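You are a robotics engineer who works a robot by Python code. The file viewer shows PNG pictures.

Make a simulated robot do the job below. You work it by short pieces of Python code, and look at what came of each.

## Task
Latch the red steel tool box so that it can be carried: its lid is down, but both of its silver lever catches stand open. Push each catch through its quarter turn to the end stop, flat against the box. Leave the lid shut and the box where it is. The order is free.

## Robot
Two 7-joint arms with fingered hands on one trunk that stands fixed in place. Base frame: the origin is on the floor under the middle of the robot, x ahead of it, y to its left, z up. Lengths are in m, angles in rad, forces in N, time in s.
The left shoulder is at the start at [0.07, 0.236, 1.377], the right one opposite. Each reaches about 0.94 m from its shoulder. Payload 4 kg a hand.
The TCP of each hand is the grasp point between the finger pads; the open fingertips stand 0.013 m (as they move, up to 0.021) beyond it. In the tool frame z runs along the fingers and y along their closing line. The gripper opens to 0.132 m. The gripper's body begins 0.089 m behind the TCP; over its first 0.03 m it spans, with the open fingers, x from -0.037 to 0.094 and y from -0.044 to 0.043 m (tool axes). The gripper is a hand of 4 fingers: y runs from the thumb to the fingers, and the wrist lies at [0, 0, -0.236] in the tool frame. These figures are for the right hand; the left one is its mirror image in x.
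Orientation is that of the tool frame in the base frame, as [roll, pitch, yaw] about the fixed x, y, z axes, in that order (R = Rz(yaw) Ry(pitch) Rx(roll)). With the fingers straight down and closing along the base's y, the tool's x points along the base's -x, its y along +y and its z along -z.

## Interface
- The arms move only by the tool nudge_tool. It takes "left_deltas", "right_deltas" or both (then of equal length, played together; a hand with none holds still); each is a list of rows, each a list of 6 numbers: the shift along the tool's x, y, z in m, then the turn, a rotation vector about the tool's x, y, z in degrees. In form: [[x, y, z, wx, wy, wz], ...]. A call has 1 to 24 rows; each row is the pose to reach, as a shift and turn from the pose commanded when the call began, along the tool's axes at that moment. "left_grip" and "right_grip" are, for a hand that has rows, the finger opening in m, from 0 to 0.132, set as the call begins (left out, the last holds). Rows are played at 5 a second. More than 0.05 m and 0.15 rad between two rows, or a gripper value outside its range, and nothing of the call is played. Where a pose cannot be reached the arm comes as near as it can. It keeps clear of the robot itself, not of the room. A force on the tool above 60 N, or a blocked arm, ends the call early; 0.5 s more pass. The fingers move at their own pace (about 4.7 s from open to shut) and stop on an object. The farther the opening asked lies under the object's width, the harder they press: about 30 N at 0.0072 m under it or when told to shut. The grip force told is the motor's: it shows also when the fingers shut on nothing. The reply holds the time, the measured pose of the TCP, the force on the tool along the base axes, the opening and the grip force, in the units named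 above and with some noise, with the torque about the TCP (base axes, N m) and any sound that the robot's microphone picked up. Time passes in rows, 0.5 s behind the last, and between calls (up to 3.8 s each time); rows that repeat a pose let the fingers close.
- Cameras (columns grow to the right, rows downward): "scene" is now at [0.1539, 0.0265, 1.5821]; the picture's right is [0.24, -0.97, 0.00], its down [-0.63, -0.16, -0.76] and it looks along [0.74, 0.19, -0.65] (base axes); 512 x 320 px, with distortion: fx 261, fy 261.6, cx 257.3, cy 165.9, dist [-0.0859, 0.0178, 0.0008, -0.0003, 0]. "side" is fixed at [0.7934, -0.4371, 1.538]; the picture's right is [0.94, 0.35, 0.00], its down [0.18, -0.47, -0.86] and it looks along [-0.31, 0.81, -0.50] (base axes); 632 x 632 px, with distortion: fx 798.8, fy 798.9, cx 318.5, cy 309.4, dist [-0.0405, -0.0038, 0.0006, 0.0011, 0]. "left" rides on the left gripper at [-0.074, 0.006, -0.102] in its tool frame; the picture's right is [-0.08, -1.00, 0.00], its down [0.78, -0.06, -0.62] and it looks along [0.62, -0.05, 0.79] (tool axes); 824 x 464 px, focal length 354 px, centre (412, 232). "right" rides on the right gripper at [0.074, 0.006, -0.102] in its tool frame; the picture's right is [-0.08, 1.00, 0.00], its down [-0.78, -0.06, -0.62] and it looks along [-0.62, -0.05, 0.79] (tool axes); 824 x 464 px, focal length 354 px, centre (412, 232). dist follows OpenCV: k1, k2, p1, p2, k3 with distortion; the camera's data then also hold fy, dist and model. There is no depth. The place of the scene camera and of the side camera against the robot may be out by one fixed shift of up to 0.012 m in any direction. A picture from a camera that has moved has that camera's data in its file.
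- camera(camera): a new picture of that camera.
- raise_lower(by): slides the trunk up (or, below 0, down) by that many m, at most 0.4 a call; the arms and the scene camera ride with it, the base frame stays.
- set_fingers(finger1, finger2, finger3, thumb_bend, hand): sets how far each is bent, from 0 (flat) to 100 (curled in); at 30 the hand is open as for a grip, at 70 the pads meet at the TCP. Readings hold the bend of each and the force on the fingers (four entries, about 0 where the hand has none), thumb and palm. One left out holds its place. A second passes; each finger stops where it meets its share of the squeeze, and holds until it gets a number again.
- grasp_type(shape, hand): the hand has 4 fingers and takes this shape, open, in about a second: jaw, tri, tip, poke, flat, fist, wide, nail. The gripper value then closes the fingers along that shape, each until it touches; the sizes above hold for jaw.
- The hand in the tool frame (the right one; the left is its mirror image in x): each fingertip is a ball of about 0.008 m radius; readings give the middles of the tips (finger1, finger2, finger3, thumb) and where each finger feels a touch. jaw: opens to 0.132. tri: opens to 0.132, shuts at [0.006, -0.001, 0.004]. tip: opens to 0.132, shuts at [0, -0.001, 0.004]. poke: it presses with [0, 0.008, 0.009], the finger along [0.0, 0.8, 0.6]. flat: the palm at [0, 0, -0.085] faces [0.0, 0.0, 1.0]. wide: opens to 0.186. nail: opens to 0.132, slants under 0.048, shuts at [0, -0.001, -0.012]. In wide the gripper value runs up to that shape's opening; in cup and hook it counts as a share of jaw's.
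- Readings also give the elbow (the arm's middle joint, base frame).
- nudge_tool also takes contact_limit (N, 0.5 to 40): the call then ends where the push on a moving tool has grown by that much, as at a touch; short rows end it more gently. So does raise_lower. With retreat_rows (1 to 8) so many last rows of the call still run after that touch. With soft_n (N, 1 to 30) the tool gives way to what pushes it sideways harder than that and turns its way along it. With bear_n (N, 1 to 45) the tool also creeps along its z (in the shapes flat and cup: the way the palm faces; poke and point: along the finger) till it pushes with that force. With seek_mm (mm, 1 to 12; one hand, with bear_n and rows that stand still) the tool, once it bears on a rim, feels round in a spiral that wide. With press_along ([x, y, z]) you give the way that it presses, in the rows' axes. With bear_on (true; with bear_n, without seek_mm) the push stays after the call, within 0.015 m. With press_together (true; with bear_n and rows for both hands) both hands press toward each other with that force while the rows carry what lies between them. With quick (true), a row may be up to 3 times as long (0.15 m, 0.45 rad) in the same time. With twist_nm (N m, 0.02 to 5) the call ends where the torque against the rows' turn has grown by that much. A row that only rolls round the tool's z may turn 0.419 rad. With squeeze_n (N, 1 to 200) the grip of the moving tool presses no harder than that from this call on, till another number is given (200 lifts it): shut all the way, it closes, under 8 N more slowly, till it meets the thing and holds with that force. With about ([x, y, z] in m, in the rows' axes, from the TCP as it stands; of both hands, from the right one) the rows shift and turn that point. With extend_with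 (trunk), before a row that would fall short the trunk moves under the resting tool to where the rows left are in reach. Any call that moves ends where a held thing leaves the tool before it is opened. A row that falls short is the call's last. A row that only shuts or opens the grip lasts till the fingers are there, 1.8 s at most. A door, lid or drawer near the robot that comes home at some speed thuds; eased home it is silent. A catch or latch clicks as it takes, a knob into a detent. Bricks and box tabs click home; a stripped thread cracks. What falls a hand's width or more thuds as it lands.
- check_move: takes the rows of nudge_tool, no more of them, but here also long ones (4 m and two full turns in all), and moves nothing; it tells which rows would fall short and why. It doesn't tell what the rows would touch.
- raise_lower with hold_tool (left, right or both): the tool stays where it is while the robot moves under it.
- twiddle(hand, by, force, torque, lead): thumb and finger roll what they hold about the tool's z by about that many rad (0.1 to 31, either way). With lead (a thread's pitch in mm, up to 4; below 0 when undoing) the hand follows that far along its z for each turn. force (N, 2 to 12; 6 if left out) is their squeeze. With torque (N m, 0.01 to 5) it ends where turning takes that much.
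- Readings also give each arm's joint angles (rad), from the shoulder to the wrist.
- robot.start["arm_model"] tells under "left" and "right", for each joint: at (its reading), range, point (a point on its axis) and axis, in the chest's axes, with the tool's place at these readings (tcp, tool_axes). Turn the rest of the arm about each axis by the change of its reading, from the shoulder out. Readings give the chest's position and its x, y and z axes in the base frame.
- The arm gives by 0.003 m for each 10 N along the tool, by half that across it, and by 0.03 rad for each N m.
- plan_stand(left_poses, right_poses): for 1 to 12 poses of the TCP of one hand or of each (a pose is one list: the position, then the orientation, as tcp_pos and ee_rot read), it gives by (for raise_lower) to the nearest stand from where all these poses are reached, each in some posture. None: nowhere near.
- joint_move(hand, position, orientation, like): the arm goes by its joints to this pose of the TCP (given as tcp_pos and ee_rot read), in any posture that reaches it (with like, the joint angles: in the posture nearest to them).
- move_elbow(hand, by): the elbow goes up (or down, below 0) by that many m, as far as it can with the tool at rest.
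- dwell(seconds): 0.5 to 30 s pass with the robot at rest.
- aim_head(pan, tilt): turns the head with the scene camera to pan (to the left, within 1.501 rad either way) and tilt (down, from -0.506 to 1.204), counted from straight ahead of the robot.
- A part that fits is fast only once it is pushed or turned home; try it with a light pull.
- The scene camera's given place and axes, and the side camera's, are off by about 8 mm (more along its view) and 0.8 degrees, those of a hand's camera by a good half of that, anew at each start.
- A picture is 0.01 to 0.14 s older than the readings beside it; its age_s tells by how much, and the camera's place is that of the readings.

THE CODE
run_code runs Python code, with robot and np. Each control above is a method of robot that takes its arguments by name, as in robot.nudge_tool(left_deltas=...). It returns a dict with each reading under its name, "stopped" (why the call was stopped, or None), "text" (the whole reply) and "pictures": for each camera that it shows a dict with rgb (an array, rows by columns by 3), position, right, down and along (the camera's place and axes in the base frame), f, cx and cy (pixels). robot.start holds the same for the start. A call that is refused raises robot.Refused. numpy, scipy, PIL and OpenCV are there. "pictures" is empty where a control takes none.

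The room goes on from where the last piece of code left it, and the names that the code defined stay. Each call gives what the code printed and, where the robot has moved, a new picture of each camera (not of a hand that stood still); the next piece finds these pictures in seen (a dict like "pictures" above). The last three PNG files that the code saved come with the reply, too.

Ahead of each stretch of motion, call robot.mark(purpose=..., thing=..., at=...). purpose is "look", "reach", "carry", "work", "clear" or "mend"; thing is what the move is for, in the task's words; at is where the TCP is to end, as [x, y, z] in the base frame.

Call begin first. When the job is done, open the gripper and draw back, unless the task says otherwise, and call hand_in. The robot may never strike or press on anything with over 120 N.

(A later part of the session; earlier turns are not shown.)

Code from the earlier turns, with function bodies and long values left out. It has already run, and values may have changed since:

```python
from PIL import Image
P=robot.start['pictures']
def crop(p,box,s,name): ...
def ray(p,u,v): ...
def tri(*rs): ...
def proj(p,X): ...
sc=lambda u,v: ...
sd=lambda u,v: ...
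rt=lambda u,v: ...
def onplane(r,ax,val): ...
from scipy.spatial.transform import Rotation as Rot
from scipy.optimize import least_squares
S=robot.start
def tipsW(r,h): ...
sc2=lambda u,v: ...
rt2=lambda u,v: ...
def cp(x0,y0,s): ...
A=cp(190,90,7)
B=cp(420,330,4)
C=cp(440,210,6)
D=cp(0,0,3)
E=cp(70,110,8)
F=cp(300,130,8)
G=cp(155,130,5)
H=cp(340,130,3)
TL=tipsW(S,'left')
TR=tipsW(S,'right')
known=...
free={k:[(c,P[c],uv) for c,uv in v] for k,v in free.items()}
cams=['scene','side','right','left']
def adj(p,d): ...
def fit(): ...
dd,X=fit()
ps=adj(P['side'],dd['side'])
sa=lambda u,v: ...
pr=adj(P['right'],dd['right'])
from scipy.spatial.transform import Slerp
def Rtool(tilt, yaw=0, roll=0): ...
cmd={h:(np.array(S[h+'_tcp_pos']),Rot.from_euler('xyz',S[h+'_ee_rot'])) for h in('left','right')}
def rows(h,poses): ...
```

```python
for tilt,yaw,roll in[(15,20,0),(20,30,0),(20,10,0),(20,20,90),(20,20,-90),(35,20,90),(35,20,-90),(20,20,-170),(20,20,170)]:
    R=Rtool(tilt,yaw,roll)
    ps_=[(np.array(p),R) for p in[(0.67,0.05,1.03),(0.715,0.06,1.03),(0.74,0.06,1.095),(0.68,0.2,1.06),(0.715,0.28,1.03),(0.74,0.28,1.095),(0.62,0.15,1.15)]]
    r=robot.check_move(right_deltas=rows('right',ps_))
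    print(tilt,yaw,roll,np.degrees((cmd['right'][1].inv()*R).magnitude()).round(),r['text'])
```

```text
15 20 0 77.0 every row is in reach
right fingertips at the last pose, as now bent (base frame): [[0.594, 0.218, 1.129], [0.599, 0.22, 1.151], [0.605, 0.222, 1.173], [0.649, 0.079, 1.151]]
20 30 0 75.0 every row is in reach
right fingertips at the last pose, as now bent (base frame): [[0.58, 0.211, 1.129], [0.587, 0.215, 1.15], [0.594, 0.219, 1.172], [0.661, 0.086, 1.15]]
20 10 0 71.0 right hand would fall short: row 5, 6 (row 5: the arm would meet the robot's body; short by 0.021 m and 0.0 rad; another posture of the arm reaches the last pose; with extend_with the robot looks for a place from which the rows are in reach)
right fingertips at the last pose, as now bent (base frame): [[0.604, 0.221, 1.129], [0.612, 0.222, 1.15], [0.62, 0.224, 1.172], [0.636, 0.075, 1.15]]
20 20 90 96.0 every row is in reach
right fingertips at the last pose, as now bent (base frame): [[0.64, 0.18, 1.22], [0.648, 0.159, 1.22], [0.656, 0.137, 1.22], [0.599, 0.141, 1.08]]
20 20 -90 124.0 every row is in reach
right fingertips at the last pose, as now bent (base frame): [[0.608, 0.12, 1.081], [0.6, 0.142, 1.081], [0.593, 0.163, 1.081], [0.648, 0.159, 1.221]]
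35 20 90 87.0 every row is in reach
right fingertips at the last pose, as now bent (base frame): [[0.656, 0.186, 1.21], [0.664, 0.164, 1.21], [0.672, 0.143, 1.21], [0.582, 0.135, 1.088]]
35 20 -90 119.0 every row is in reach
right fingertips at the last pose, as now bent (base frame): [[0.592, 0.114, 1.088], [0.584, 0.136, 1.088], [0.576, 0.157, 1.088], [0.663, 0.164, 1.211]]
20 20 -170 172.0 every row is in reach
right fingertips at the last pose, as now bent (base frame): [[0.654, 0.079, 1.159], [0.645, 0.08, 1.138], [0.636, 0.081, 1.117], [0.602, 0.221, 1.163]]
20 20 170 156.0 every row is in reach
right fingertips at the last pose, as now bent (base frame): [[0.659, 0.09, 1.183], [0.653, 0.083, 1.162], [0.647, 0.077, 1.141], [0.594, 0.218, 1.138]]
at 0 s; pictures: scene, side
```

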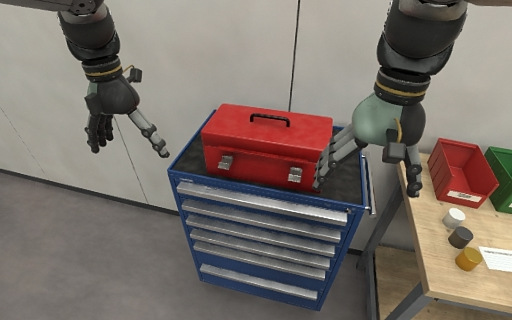

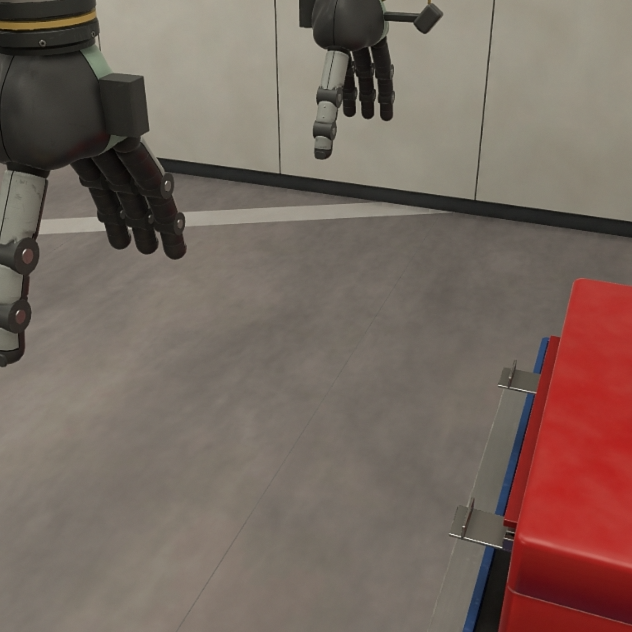

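```python
robot.mark(purpose='reach',thing='right silver lever catch of the tool box',at=[0.715,0.06,1.025])
r=robot.grasp_type(shape='poke',hand='right');print(r['text'])
```

```text
time_s: 1.6
left_tcp_pos: [0.5004, 0.3874, 1.2642]
left_ee_rot: [-3.139, -0.003, -3.141]
left_contact_force: [-0.2, -0.4, 0.0]
left_wrist_torque: [0.0, 0.02, -0.01]
left_finger_gap: 0.1317
left_grip_force: 0.1
left_shape: jaw
left_bend: [30.0, 30.0, 30.0, 30.0]
left_finger forces: [0.0, 0.0, 0.0, 0.1, 0.1, 0.1]
left_fingertips: [[-0.0229, 0.0734, 0.0046], [0.0005, 0.0736, 0.0048], [0.0225, 0.0744, 0.005], [-0.0003, -0.0757, 0.004]]
left_joint angles: [-0.356, 2.524, 0.281, 1.801, -1.045, 0.777, -2.37]
left_elbow: [0.2001, 0.431, 1.6345]
right_tcp_pos: [0.4796, -0.0656, 1.2927]
right_ee_rot: [-3.139, 0.0, -3.14]
right_contact_force: [0.7, 0.7, -1.2]
right_wrist_torque: [0.02, 0.03, -0.01]
right_finger_gap: 0.0002
right_grip_force: 0.1
right_shape: poke
right_bend: [81.0, 79.0, 81.0, 88.0]
right_finger forces: [0.0, 0.0, 0.0, 0.0, 0.0, 0.1]
right_fingertips: [[0.0229, 0.0095, -0.0317], [0.0004, 0.0128, -0.0306], [-0.0232, 0.0088, -0.033], [0.0008, 0.0019, 0.0023]]
right_joint angles: [2.375, 0.314, -1.922, 1.763, -1.356, 0.728, 1.389]
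right_elbow: [0.3136, -0.314, 1.6111]
trunk travel left (down, up): [-0.856, 0.084]
chest position: [0.004, 0.0011, 1.3763]
chest axes: [[1.0, 0.0, -0.0033], [0.0, 1.0, -0.001], [0.0033, 0.001, 1.0]]
head pan, tilt: [0.246, 0.707]
at 2 s; pictures: scene, right, side
```

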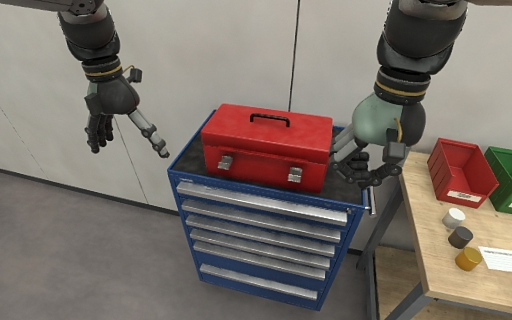

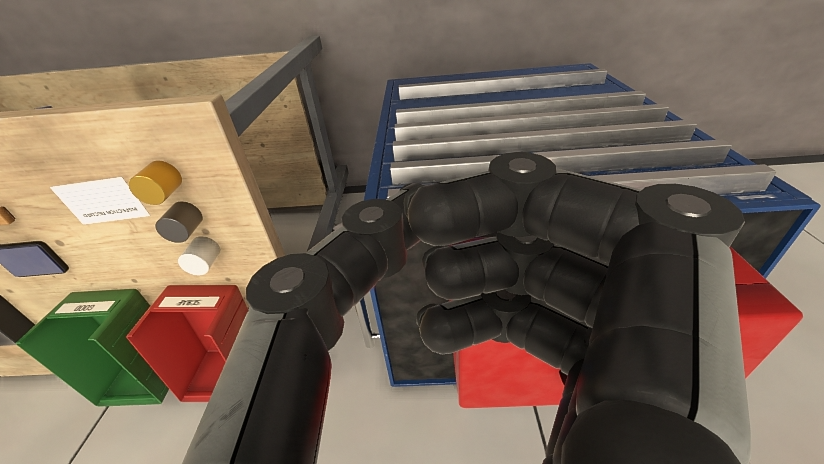

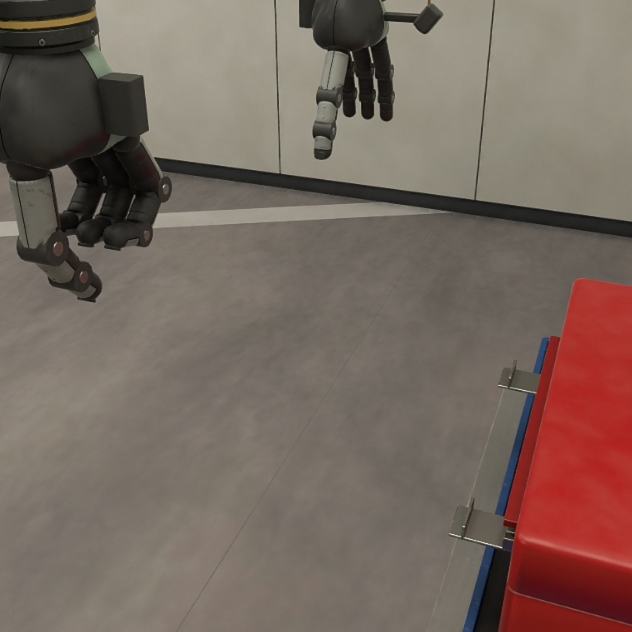

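```python
def totool(r,h,X):
    return Rot.from_euler('xyz',r[h+'_ee_rot']).inv().apply(X-np.array(r[h+'_tcp_pos']))
pr=seen['right']
def tool_pt(uv,x):
    o,d=ray(pr,*uv);o2=totool(r,'right',o);d2=totool(r,'right',o+d)-o2
    return onplane((o2,d2),0,x)
for n,uv,x in[('f1 dip',(522,166),.033),('f1 dip edge',(555,166),.033),('f1 pip',(688,205),.034),('f1 pip edge',(743,212),.034),('th dip',(371,214),.0105),('th dip edge',(401,214),.0105),('th pip',(286,279),.0115),('f1 tip',(437,213),.023)]:
    print(n,tool_pt(uv,x))
print(proj(pr,tipsW(r,'right')))
crop(seen['side'],(0,150,190,320),5,'a.png')
crop(seen['right'],(300,140,580,330),4,'b.png')
```

```text
f1 dip [ 0.033   0.0293 -0.0307]
f1 dip edge [ 0.033   0.0363 -0.0318]
f1 pip [ 0.034   0.0532 -0.0509]
f1 pip edge [ 0.034   0.0604 -0.0538]
th dip [ 0.0105 -0.0101 -0.0132]
th dip edge [ 0.0105 -0.0008 -0.0142]
th pip [ 0.0115 -0.0288 -0.0406]
f1 tip [ 0.023   0.0097 -0.0327]
[[436.1168 211.0269]
 [450.4402 273.0699]
 [439.4865 331.6558]
 [412.1757 209.1801]]
at 2 s; pictures: a.png, b.png
```

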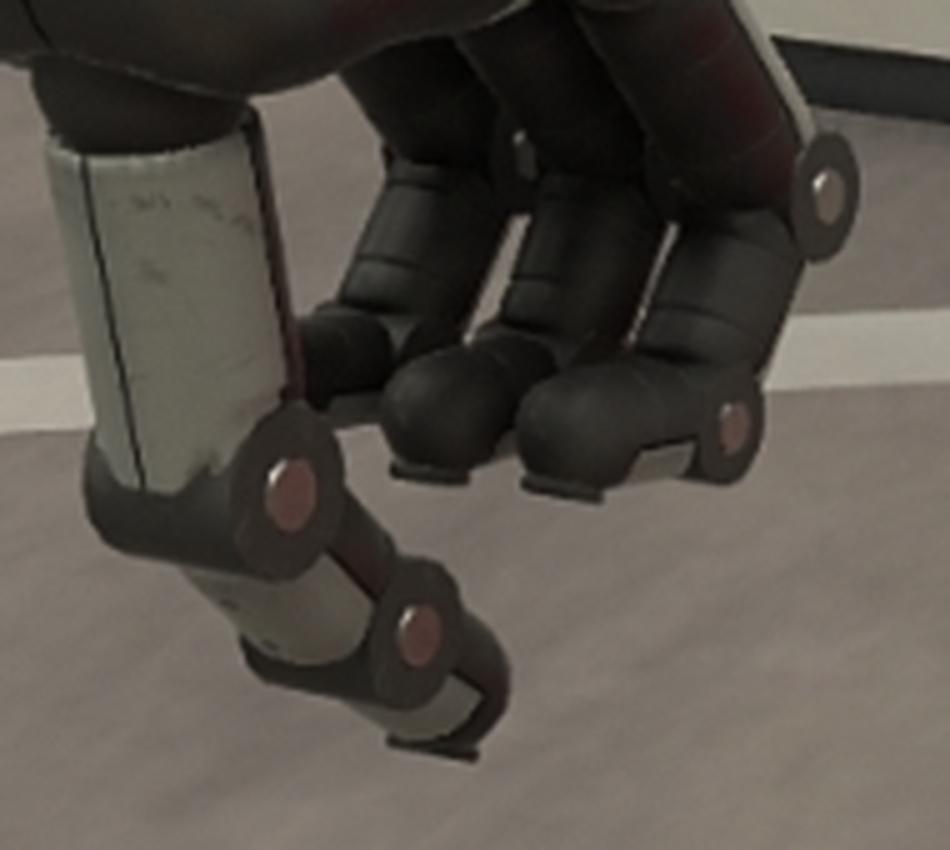

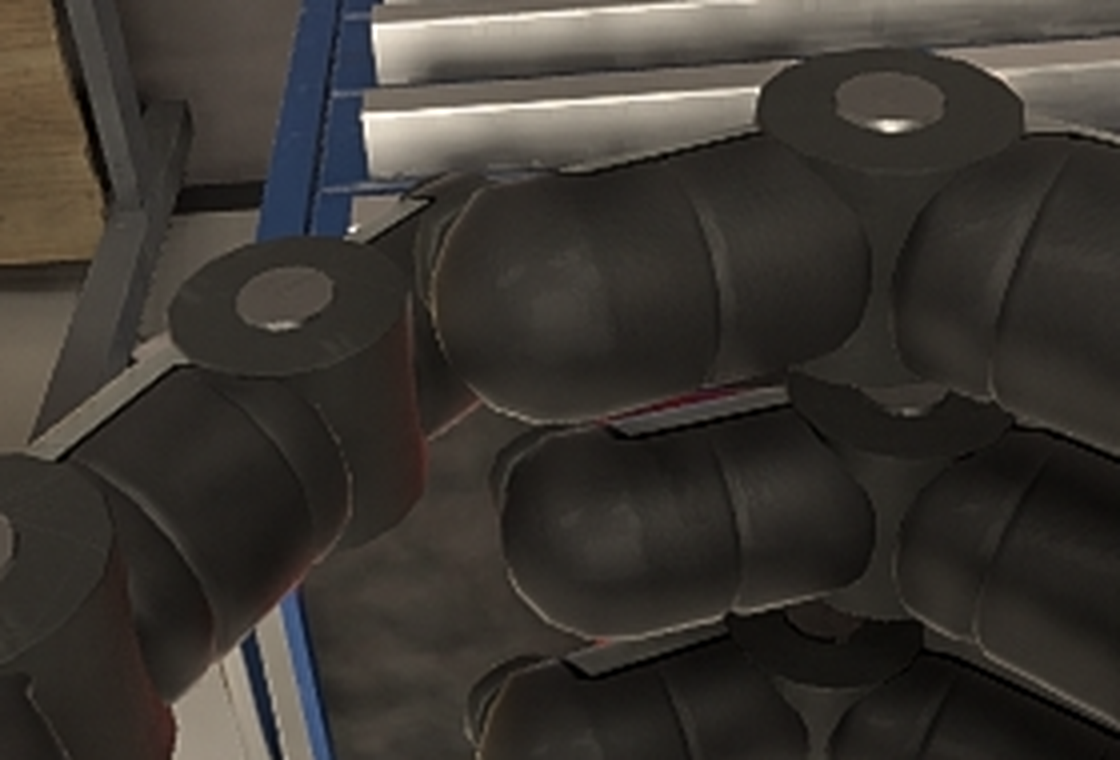

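```python
TH=np.array([0.0004,0.0019,0.0025])
def tcp(c,R): return (np.array(c,float)-R.apply(TH),R)
def arc(th,y,Hx=0.763,Hz=1.053,a=0.039,b=0.017):
    t=np.radians(th);return np.array([Hx-a*np.cos(t)-b*np.sin(t),y,Hz+a*np.sin(t)-b*np.cos(t)])
for tilt,y1,y2 in[(8,5,15),(8,10,20),(10,10,25)]:
    R1=Rtool(tilt,y1,90);R2=Rtool(tilt,y2,90)
    ps_=[tcp((0.69,0.057,1.024),R1)]+[tcp(arc(t,0.06),R1) for t in(0,45,95)]+[tcp((0.68,0.17,1.05),R2),tcp((0.69,0.275,1.024),R2)]+[tcp(arc(t,0.281),R2) for t in(0,45,100)]+[tcp((0.62,0.2,1.13),R2)]
    print(tilt,y1,y2,np.degrees((cmd['right'][1].inv()*R1).magnitude()),robot.check_move(right_deltas=rows('right',ps_))['text'])
```

```text
8 5 15 112.52386924938014 right hand would fall short: row 6, 7, 9 (row 6: the arm would meet the robot's body; short by 0.008 m and 0.0 rad; another posture of the arm reaches the last pose; with extend_with the robot looks for a place from which the rows are in reach)
right fingertips at the last pose, as now bent (base frame): [[0.582, 0.212, 1.144], [0.59, 0.19, 1.147], [0.594, 0.168, 1.144], [0.621, 0.199, 1.132]]
8 10 20 109.5059145161987 every row is in reach
right fingertips at the last pose, as now bent (base frame): [[0.581, 0.209, 1.144], [0.591, 0.188, 1.147], [0.597, 0.165, 1.144], [0.621, 0.199, 1.132]]
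10 10 25 108.28187936241144 every row is in reach
right fingertips at the last pose, as now bent (base frame): [[0.581, 0.205, 1.145], [0.593, 0.186, 1.147], [0.6, 0.164, 1.145], [0.621, 0.199, 1.132]]
at 2 s; pictures: scene, side
```

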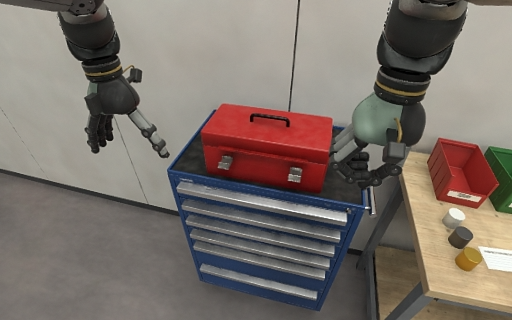

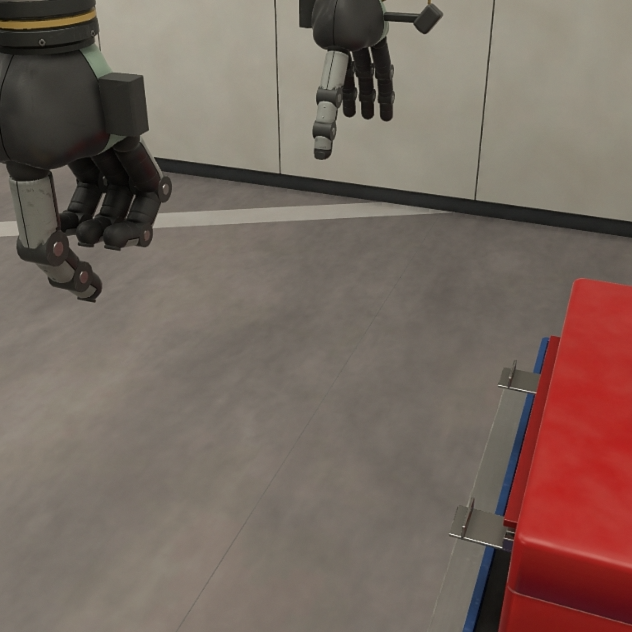

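```python
R1=Rtool(8,10,90);R2=Rtool(8,23,90)
def bez(pts,s):
    pts=[np.array(p,float) for p in pts]
    while len(pts)>1: pts=[(1-s)*a+s*b for a,b in zip(pts,pts[1:])]
    return pts[0]
def ease(n):
    v=np.minimum(np.minimum(np.arange(1,n+1),np.arange(n,0,-1)),3).astype(float)
    return np.cumsum(v)/v.sum()
def sweep(ctrl,R,n):
    p0,R0=cmd['right'];c0=p0+R0.apply(TH)
    sl=Slerp([0,1],Rot.concatenate([R0,R]))
    return [tcp(bez([c0]+list(ctrl),s),sl(min(s,1))) for s in ease(n)]
def show(r):
    print('stopped',r['stopped'])
    print('\n'.join(l for l in r['text'].split('\n') if not l.startswith(('left_','head','chest axes'))))
    print('thumb',tipsW(r,'right')[3])
def go(poses,**k):
    r=robot.nudge_tool(right_deltas=rows('right',poses),**k)
    cmd['right']=poses[-1] if not r['stopped'] else (np.array(r['right_tcp_pos']),Rot.from_euler('xyz',r['right_ee_rot']))
    show(r);return r
path=sweep([(0.56,0.03,1.06),(0.688,0.056,1.026)],R1,17)
c=robot.check_move(right_deltas=rows('right',path));print(c['text'])
if c['text'].startswith('every'):
    robot.mark(purpose='reach',thing='right silver lever catch of the tool box',at=path[-1][0].tolist())
    r=go(path);print(path[-1][0],R1.as_euler('xyz'))
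```

```text
every row is in reach
right fingertips at the last pose, as now bent (base frame): [[0.651, 0.071, 1.039], [0.658, 0.049, 1.042], [0.659, 0.026, 1.039], [0.688, 0.055, 1.028]]
stopped None
time_s: 6.1
right_tcp_pos: [0.6852, 0.0556, 1.026]
right_ee_rot: [1.715, -0.004, 1.746]
right_contact_force: [0.4, 0.8, -0.1]
right_wrist_torque: [0.0, 0.03, 0.01]
right_finger_gap: 0.0002
right_grip_force: 0.1
right_shape: poke
right_bend: [81.0, 80.0, 81.0, 34.0]
right_finger forces: [0.1, 0.0, 0.0, 0.0, 0.1, 0.0]
right_fingertips: [[0.0226, 0.0111, -0.0324], [0.0001, 0.011, -0.0326], [-0.024, 0.0116, -0.0327], [0.0002, -0.0003, 0.0034]]
right_joint angles: [1.456, 0.033, -2.484, 1.492, 0.572, -1.3, 1.895]
right_elbow: [0.4127, -0.2287, 1.3118]
right joints allow a turn about the tool's z of: [2.967, -5.934]
trunk travel left (down, up): [-0.856, 0.084]
chest position: [0.0045, 0.0016, 1.3766]
thumb [0.6884 0.0564 1.0252]
[0.6854 0.0551 1.0245] [1.7104 0.     1.7453]
at 6 s; pictures: scene, right, side
```

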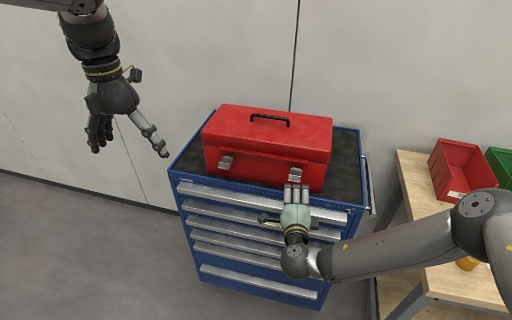

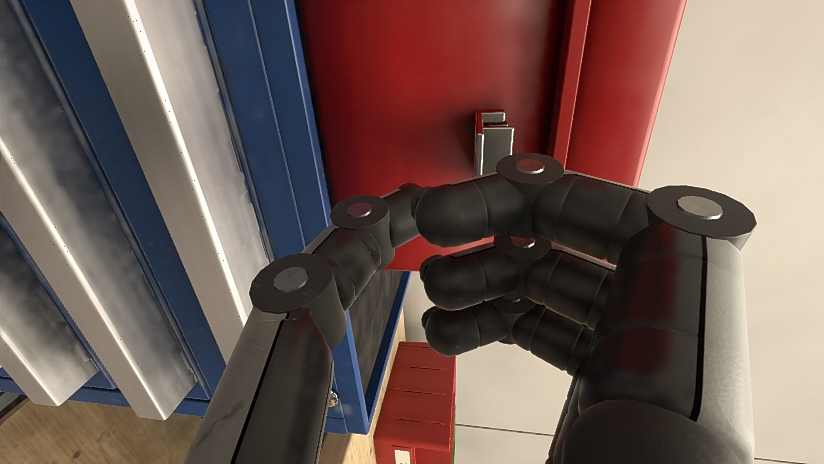

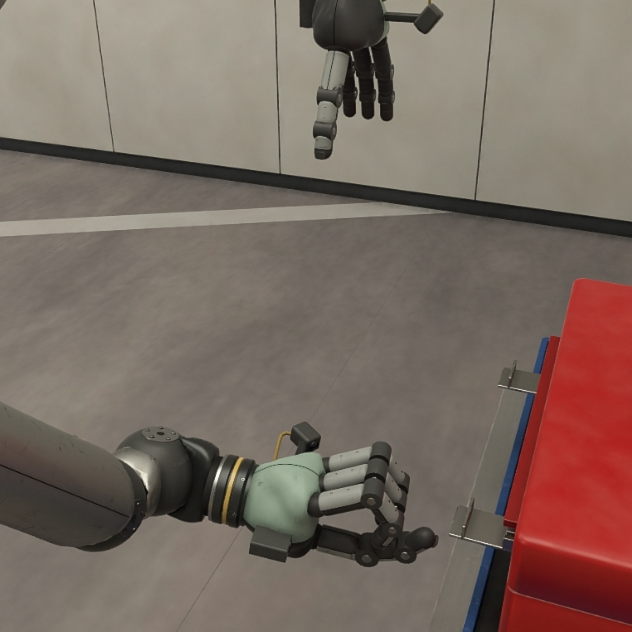

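```python
from PIL import ImageDraw
def over(p,box,s,pts,name):
    im=Image.fromarray(p['rgb']).crop(box); im=im.resize((im.width*s,im.height*s),Image.LANCZOS);d=ImageDraw.Draw(im)
    for u,v in proj(p,np.array(pts)):
        u=(u+.5-box[0])*s;v=(v+.5-box[1])*s;d.ellipse([u-3,v-3,u+3,v+3],outline=(0,255,0))
    im.save(name)
pts=[X['Rt-'],X['Rt+'],X['Rh+'],X['Rh-'],(0.7576,0.078,1.0447),(0.7576,0.078,1.0573),(0.769,0.078,1.0447),(0.7565,0.09,1.0896),(0.7565,0.09,1.0836),(0.769,0.09,1.0836),tipsW(r,'right')[3]]
over(adj(seen['side'],dd['side']),(360,470,540,590),6,pts,'a.png')
over(adj(seen['right'],dd['right']),(370,60,610,290),4,pts,'b.png')
```

```text
at 6 s; pictures: a.png, b.png
```

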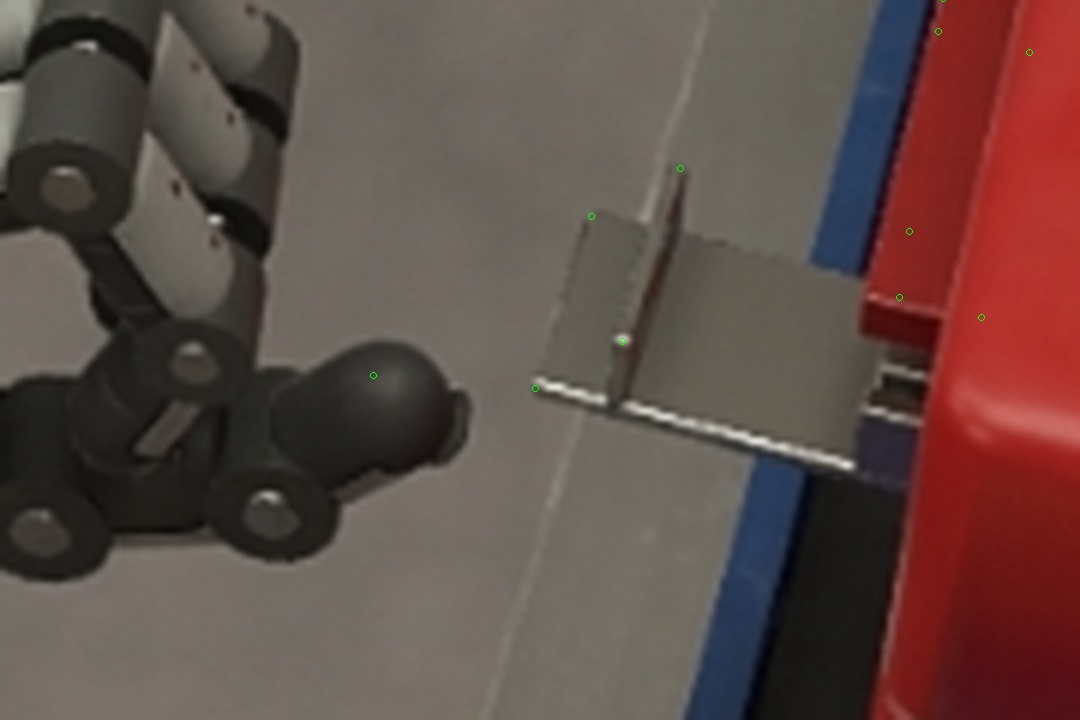

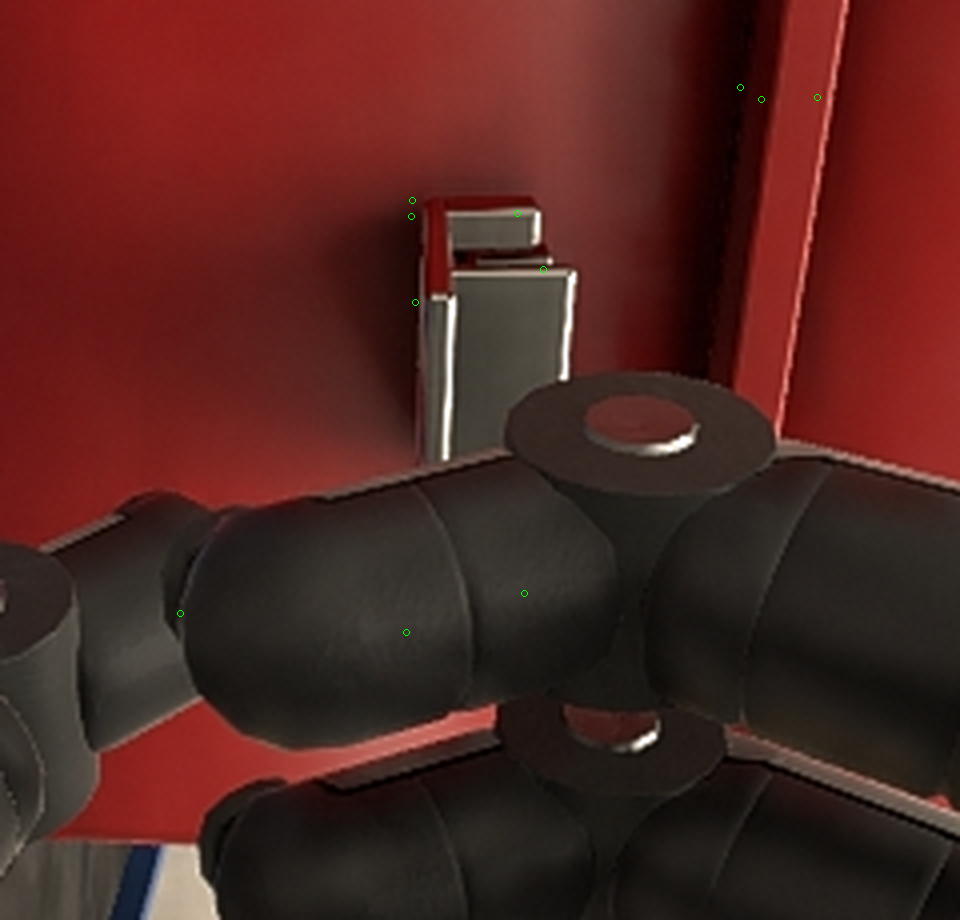

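```python
I=cp(360,470,6);J=cp(370,60,4)
for i in range(2): known.append(('side',seen['side'],tipsW(r,'right')[3],I(384,405)))
free['Rt+'].append(('right',seen['right'],J(450,296)))
free['Rh+'].append(('right',seen['right'],J(573,270)))
dd,X=fit()
ps=adj(P['side'],dd['side'])
for n,uv in dict(tip=(88,483),hookbase=(225,520),hooktop=(237,413),plateend=(625,627),lugtop=(640,533),lugbot=(625,645)).items():
    print(n,onplane(sa(*uv),1,X['Rt-'][1]))
```

```text
rms 0.39104320897720146
scene [-0.0027  0.0038  0.     -0.0002 -0.0012 -0.0053]
side [-0.0083 -0.0017  0.0121 -0.0004 -0.0057  0.0011]
right [-0.0001  0.0016  0.0002 -0.0006  0.002   0.0028]
left [-0. -0. -0. -0.  0.  0.]
Rt- [0.7114 0.0429 1.0495] [0.0007 0.001  0.0011]
Rt+ [0.7114 0.0782 1.0494] [0.0007 0.0008 0.0008]
Rh- [0.7223 0.0426 1.0625] [0.0007 0.001  0.0011]
Rh+ [0.7227 0.078  1.0618] [0.0007 0.0008 0.0009]
lip- [0.7532 0.0301 1.0927] [0.0007 0.001  0.0011]
Lt- [0.7116 0.2625 1.0507] [0.0008 0.0021 0.0017]
Lt+ [0.7116 0.2985 1.0492] [0.0009 0.0022 0.0017]
Lh- [0.7226 0.2636 1.0631] [0.0008 0.0021 0.0016]
Lh+ [0.7225 0.299  1.0614] [0.0008 0.0022 0.0017]
lip+ [0.7537 0.309  1.0926] [0.0008 0.0023 0.0016]
cabL [0.7368 0.5043 0.9709] [0.0012 0.0033 0.0023]
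cabR [ 0.742  -0.1676  0.9634] [0.0146 0.0049 0.0179]
tip [0.711  0.0429 1.0509]
hookbase [0.7222 0.0429 1.0508]
hooktop [0.7221 0.0429 1.0627]
plateend [0.7545 0.0429 1.0507]
lugtop [0.7545 0.0429 1.0612]
lugbot [0.7547 0.0429 1.0488]
at 6 s; pictures: none, as the robot has not moved
```

```python
TH=np.array([0.0,0.0005,0.003])
ak=dict(Hx=0.760,Hz=1.056,a=0.038,b=0.017)
path=sweep([(0.72,0.0605,1.024),(0.722,0.0605,1.034)],R1,5)
robot.mark(purpose='reach',thing='right silver lever catch of the tool box',at=path[-1][0].tolist())
r=go(path)
if not r['stopped'] and np.linalg.norm(r['right_contact_force'])<4:
    path=[tcp(arc(t,0.0605,**ak),R1) for t in np.linspace(0,84,14)]
    robot.mark(purpose='work',thing='right silver lever catch of the tool box',at=path[-1][0].tolist())
    r=go(path,contact_limit=10)
crop(robot.camera(camera='side')['pictures']['side'],(400,440,580,600),6,'a.png')
```

```text
stopped None
time_s: 7.6
right_tcp_pos: [0.7209, 0.0592, 1.0348]
right_ee_rot: [1.715, -0.002, 1.746]
right_contact_force: [0.2, 0.4, 0.4]
right_wrist_torque: [-0.01, 0.02, -0.02]
right_finger_gap: 0.0002
right_grip_force: 0.0
right_shape: poke
right_bend: [81.0, 80.0, 81.0, 34.0]
right_finger forces: [0.0, 0.0, 0.0, 0.0, 0.1, 0.1]
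right_fingertips: [[0.0226, 0.0111, -0.0324], [0.0001, 0.011, -0.0326], [-0.024, 0.0116, -0.0327], [0.0002, -0.0003, 0.0034]]
right_joint angles: [1.422, 0.068, -2.379, 1.398, 0.494, -1.192, 1.876]
right_elbow: [0.4104, -0.2407, 1.3013]
right joints allow a turn about the tool's z of: [2.967, -5.76]
trunk travel left (down, up): [-0.856, 0.084]
chest position: [0.0045, 0.0016, 1.3766]
thumb [0.7241 0.06   1.034 ]
stopped None
time_s: 10.9
right_tcp_pos: [0.7342, 0.057, 1.0927]
right_ee_rot: [1.719, -0.001, 1.742]
right_contact_force: [-6.2, -0.5, -0.8]
right_wrist_torque: [-0.01, 0.01, -0.03]
right_finger_gap: 0.0002
right_grip_force: 0.1
right_shape: poke
right_bend: [81.0, 80.0, 81.0, 35.0]
right_finger forces: [0.1, 0.0, 0.0, 0.0, 5.4, 0.0]
right_fingertips: [[0.0226, 0.0111, -0.0324], [0.0001, 0.011, -0.0326], [-0.024, 0.0116, -0.0327], [0.0003, 0.0011, 0.0023]]
right_touch: [-, -, -, [-0.0055, 0.0037, 0.0135]]
right_joint angles: [1.492, 0.154, -2.239, 1.494, 0.384, -1.168, 1.838]
right_elbow: [0.4135, -0.2629, 1.3305]
right joints allow a turn about the tool's z of: [2.967, -6.109]
trunk travel left (down, up): [-0.856, 0.084]
chest position: [0.0038, 0.0014, 1.3755]
heard: click
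thumb [0.7366 0.0577 1.0934]
at 11 s; pictures: scene, right, side, a.png
```

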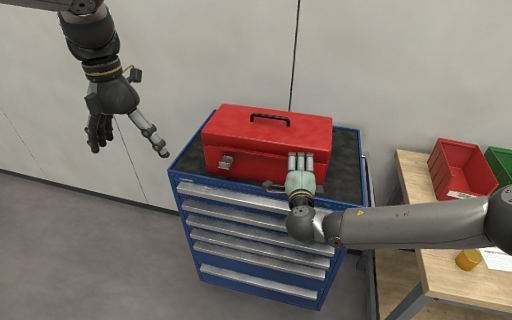

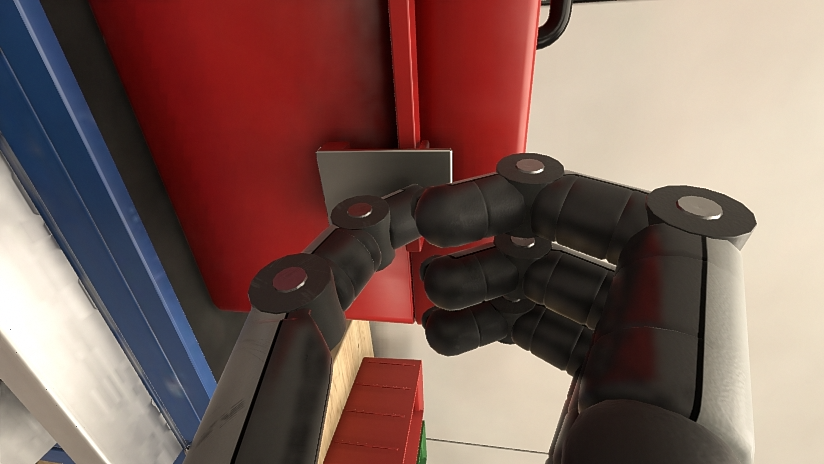

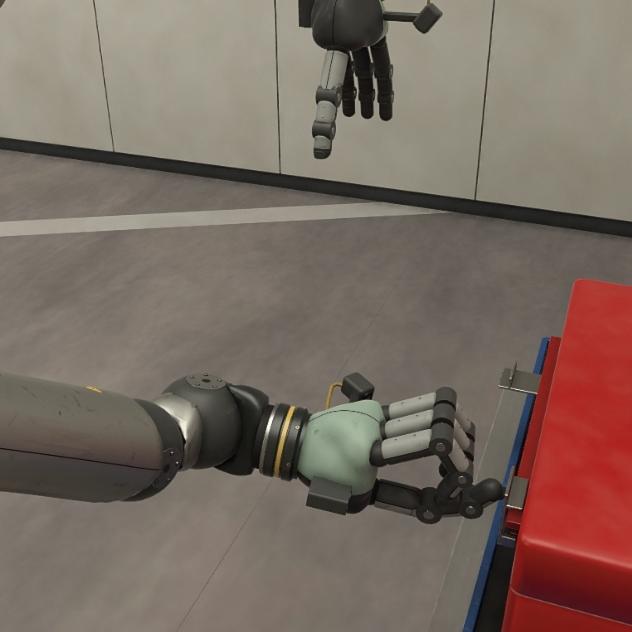

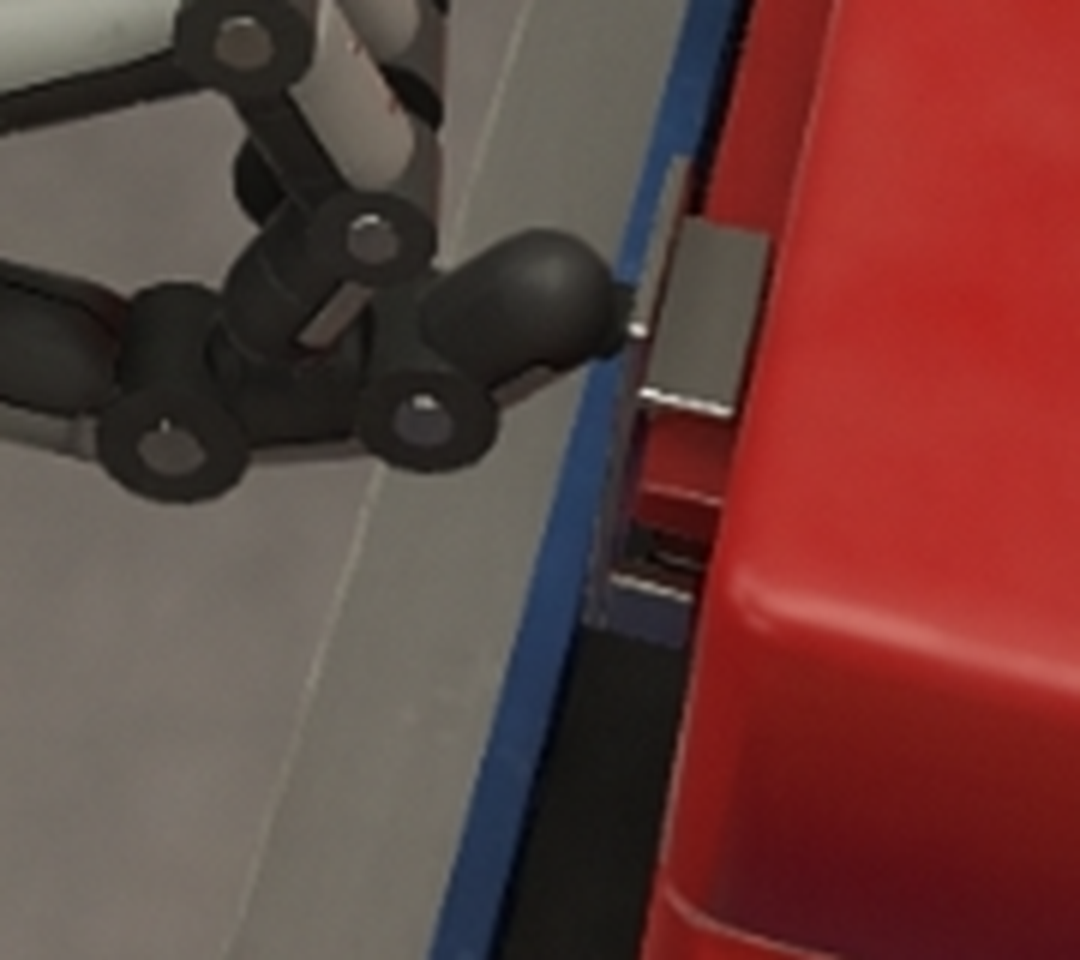

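```python
K=cp(400,440,6)
q={n:onplane(ray(ps,*K(*uv)),1,X['Rt-'][1]) for n,uv in dict(top=(637,328),bot=(594,622),h0=(645,393),h1=(727,410),c0=(613,577),c1=(690,596)).items()}
print(q);d=q['top']-q['bot'];print('angle',np.degrees(np.arctan2(d[2],-d[0])))
pr=adj(seen['right'],dd['right'])
a=onplane(ray(pr,317.5,151.5),1,0.0782);b=onplane(ray(pr,451.5,150.5),1,0.0782);print(a,b,np.degrees(np.arctan2((b-a)[2],-(b-a)[0])))
crop(seen['right'],(290,110,490,220),6,'a.png')
i0=Image.fromarray(P['side']['rgb']).crop((480,260,632,632));i1=Image.fromarray(seen['side']['rgb']).crop((480,260,632,632))
Image.blend(i0,i1,.5).resize((456,1116),Image.LANCZOS).save('b.png')
```

```text
{'top': array([0.7509, 0.0429, 1.1062]), 'bot': array([0.7514, 0.0429, 1.054 ]), 'h0': array([0.7532, 0.0429, 1.0958]), 'h1': array([0.7635, 0.0429, 1.0963]), 'c0': array([0.7528, 0.0429, 1.0629]), 'c1': array([0.7629, 0.0429, 1.0631])}
angle 89.51814468226308
[0.7496 0.0782 1.0564] [0.7488 0.0782 1.1076] 89.07698974347444
at 11 s; pictures: a.png, b.png
```

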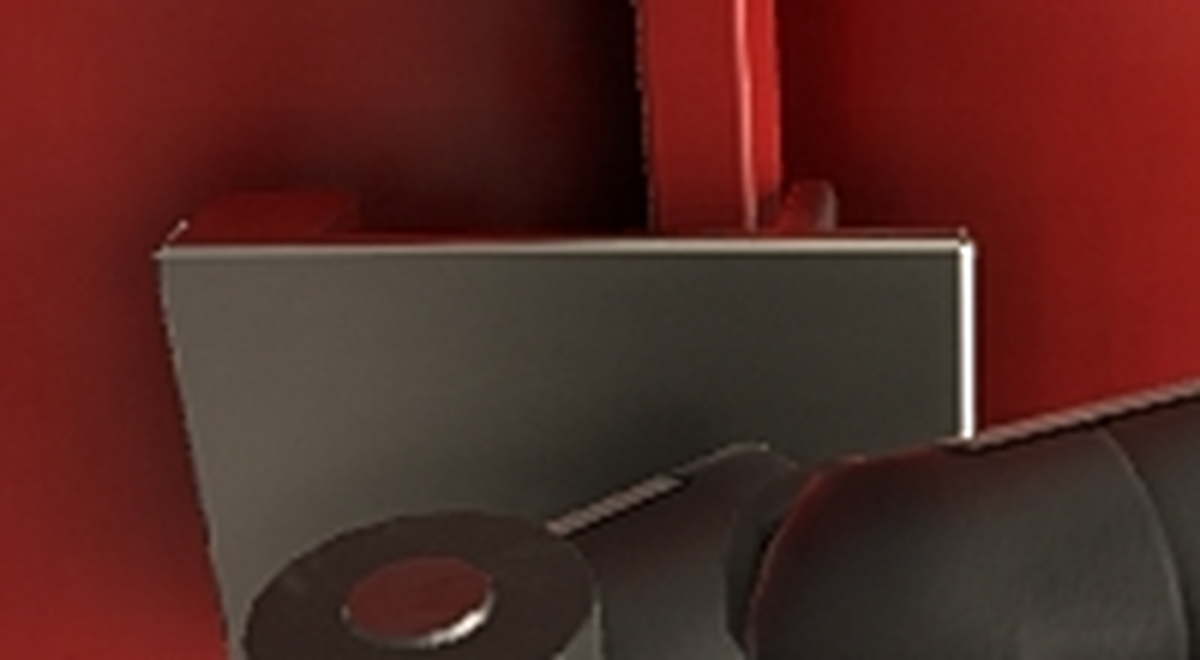

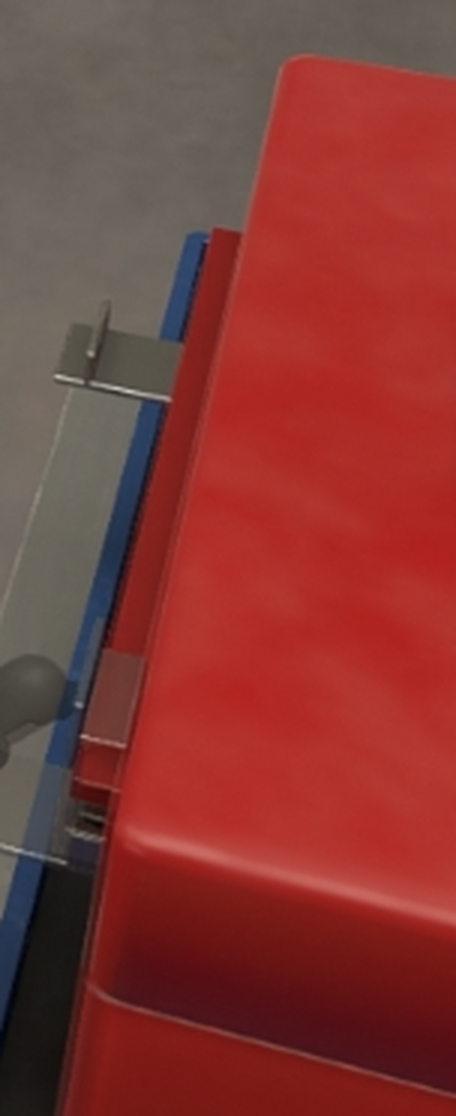

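```python
path=sweep([(0.67,0.06,1.09),(0.66,0.25,1.015),(0.70,0.281,1.022),(0.721,0.281,1.033)],R2,14)
tipsT=np.array(r['right_fingertips']+[[x,0.031,-0.031] for x in(-.025,0,.025)])
lo=np.array([0.711,0.262,1.047]);hi=np.array([0.766,0.299,1.051])
for p,R in path:
    W=p+R.apply(tipsT);print(p,np.linalg.norm(W-np.clip(W,lo,hi),axis=1).min().round(4))
c=robot.check_move(right_deltas=rows('right',path+[tcp(arc(t,0.281,**ak),R2) for t in(30,60,90)]));print(c['text'])
ok=min(np.linalg.norm((W:=p+R.apply(tipsT))-np.clip(W,lo,hi),axis=1).min() for p,R in path)>0.012
if ok and c['text'].startswith('every'):
    robot.mark(purpose='reach',thing='left silver lever catch of the tool box',at=path[-1][0].tolist())
    r=go(path)
    crop(robot.camera(camera='side')['pictures']['side'],(420,320,580,560),4,'a.png')
```

```text
[0.7287 0.0607 1.0914] 0.1935
[0.7155 0.0669 1.0886] 0.1889
[0.6997 0.0852 1.0811] 0.1737
[0.6884 0.1108 1.0713] 0.1522
[0.6813 0.1402 1.0607] 0.1244
[0.6781 0.1706 1.0504] 0.0955
[0.6783 0.1995 1.0414] 0.0688
[0.6815 0.2251 1.0343] 0.0466
[0.6869 0.2463 1.0296] 0.0311
[0.6941 0.2622 1.0274] 0.0239
[0.7022 0.2728 1.0275] 0.0198
[0.7105 0.2783 1.0296] 0.0166
[0.7158 0.2797 1.0317] 0.0145
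[0.7182 0.2798 1.0329] 0.0133
every row is in reach
right fingertips at the last pose, as now bent (base frame): [[0.703, 0.287, 1.112], [0.712, 0.266, 1.111], [0.721, 0.245, 1.111], [0.743, 0.28, 1.097]]
stopped None
time_s: 14.6
right_tcp_pos: [0.7174, 0.279, 1.035]
right_ee_rot: [1.706, -0.004, 1.97]
right_contact_force: [0.2, 0.0, 0.0]
right_wrist_torque: [0.0, -0.04, -0.01]
right_finger_gap: 0.0002
right_grip_force: 0.0
right_shape: poke
right_bend: [81.0, 80.0, 81.0, 34.0]
right_finger forces: [0.0, 0.1, 0.0, 0.0, 0.0, 0.0]
right_fingertips: [[0.0226, 0.0111, -0.0324], [0.0001, 0.011, -0.0326], [-0.024, 0.0116, -0.0327], [0.0004, 0.0005, 0.0042]]
right_joint angles: [1.171, -0.34, -2.15, 0.761, 0.342, -0.806, 1.763]
right_elbow: [0.3584, -0.0953, 1.2369]
right joints allow a turn about the tool's z of: [1.047, -5.061]
trunk travel left (down, up): [-0.856, 0.084]
chest position: [0.0044, 0.0032, 1.3759]
thumb [0.7211 0.281  1.0349]
at 15 s; pictures: scene, right, side, a.png
```

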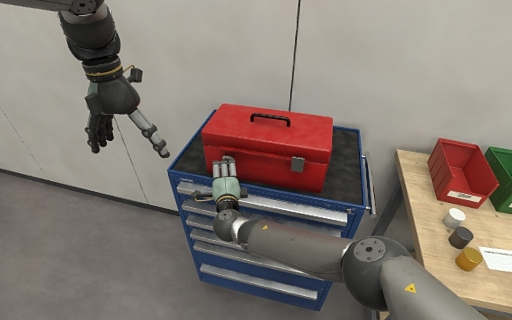

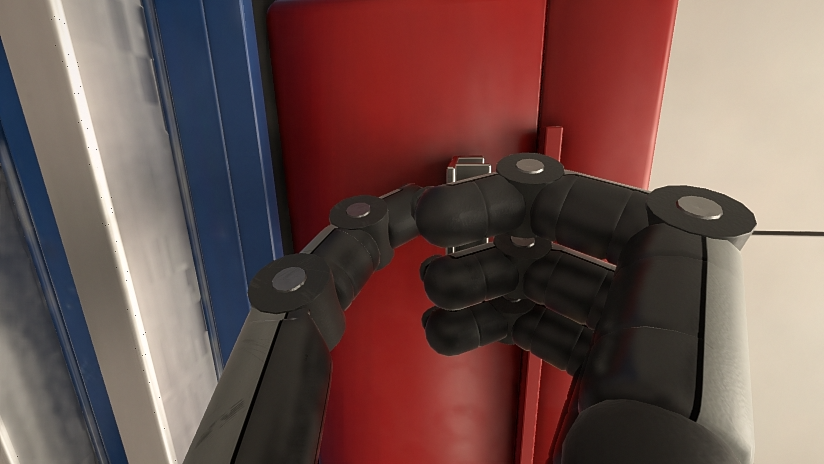

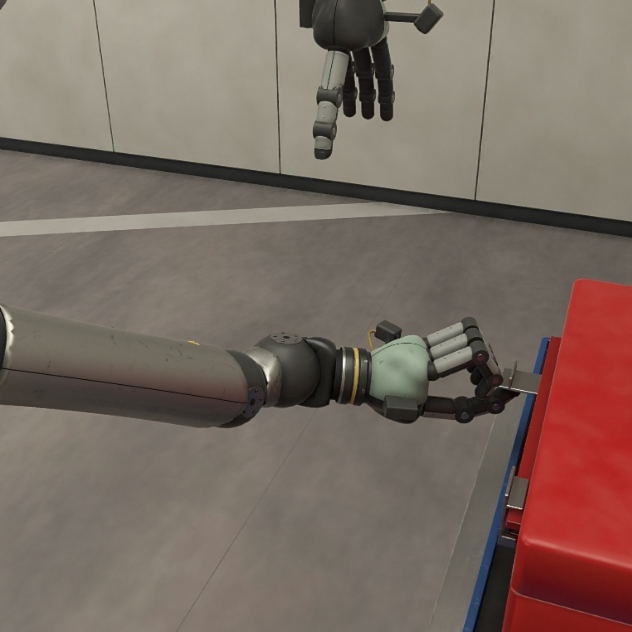

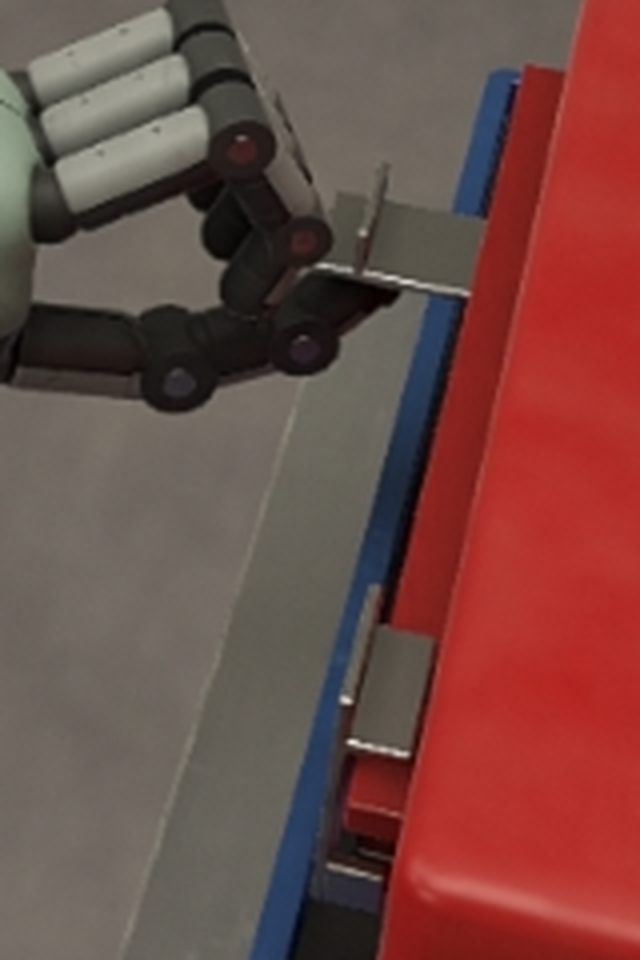

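```python
path=[tcp(arc(t,0.281,**ak),R2) for t in np.linspace(0,85,14)]
robot.mark(purpose='work',thing='left silver lever catch of the tool box',at=path[-1][0].tolist())
r=go(path,contact_limit=10)
crop(robot.camera(camera='side')['pictures']['side'],(480,310,580,410),10,'a.png')
```

```text
stopped None
time_s: 17.9
right_tcp_pos: [0.7345, 0.2794, 1.0947]
right_ee_rot: [1.71, -0.006, 1.968]
right_contact_force: [-5.2, 0.1, -0.9]
right_wrist_torque: [0.0, -0.01, 0.0]
right_finger_gap: 0.0002
right_grip_force: 0.1
right_shape: poke
right_bend: [81.0, 80.0, 81.0, 35.0]
right_finger forces: [0.0, 0.1, 0.0, 0.1, 4.9, 0.1]
right_fingertips: [[0.0226, 0.0111, -0.0324], [0.0001, 0.011, -0.0326], [-0.024, 0.0116, -0.0327], [0.0001, 0.0007, 0.003]]
right_touch: [-, -, -, [-0.0064, 0.0053, 0.014]]
right_joint angles: [1.269, -0.272, -2.012, 0.897, 0.272, -0.822, 1.7]
right_elbow: [0.3771, -0.1138, 1.2649]
right joints allow a turn about the tool's z of: [1.745, -5.411]
trunk travel left (down, up): [-0.856, 0.084]
chest position: [0.0037, 0.0038, 1.3759]
heard: click
thumb [0.7373 0.2807 1.095 ]
at 18 s; pictures: scene, right, side, a.png
```

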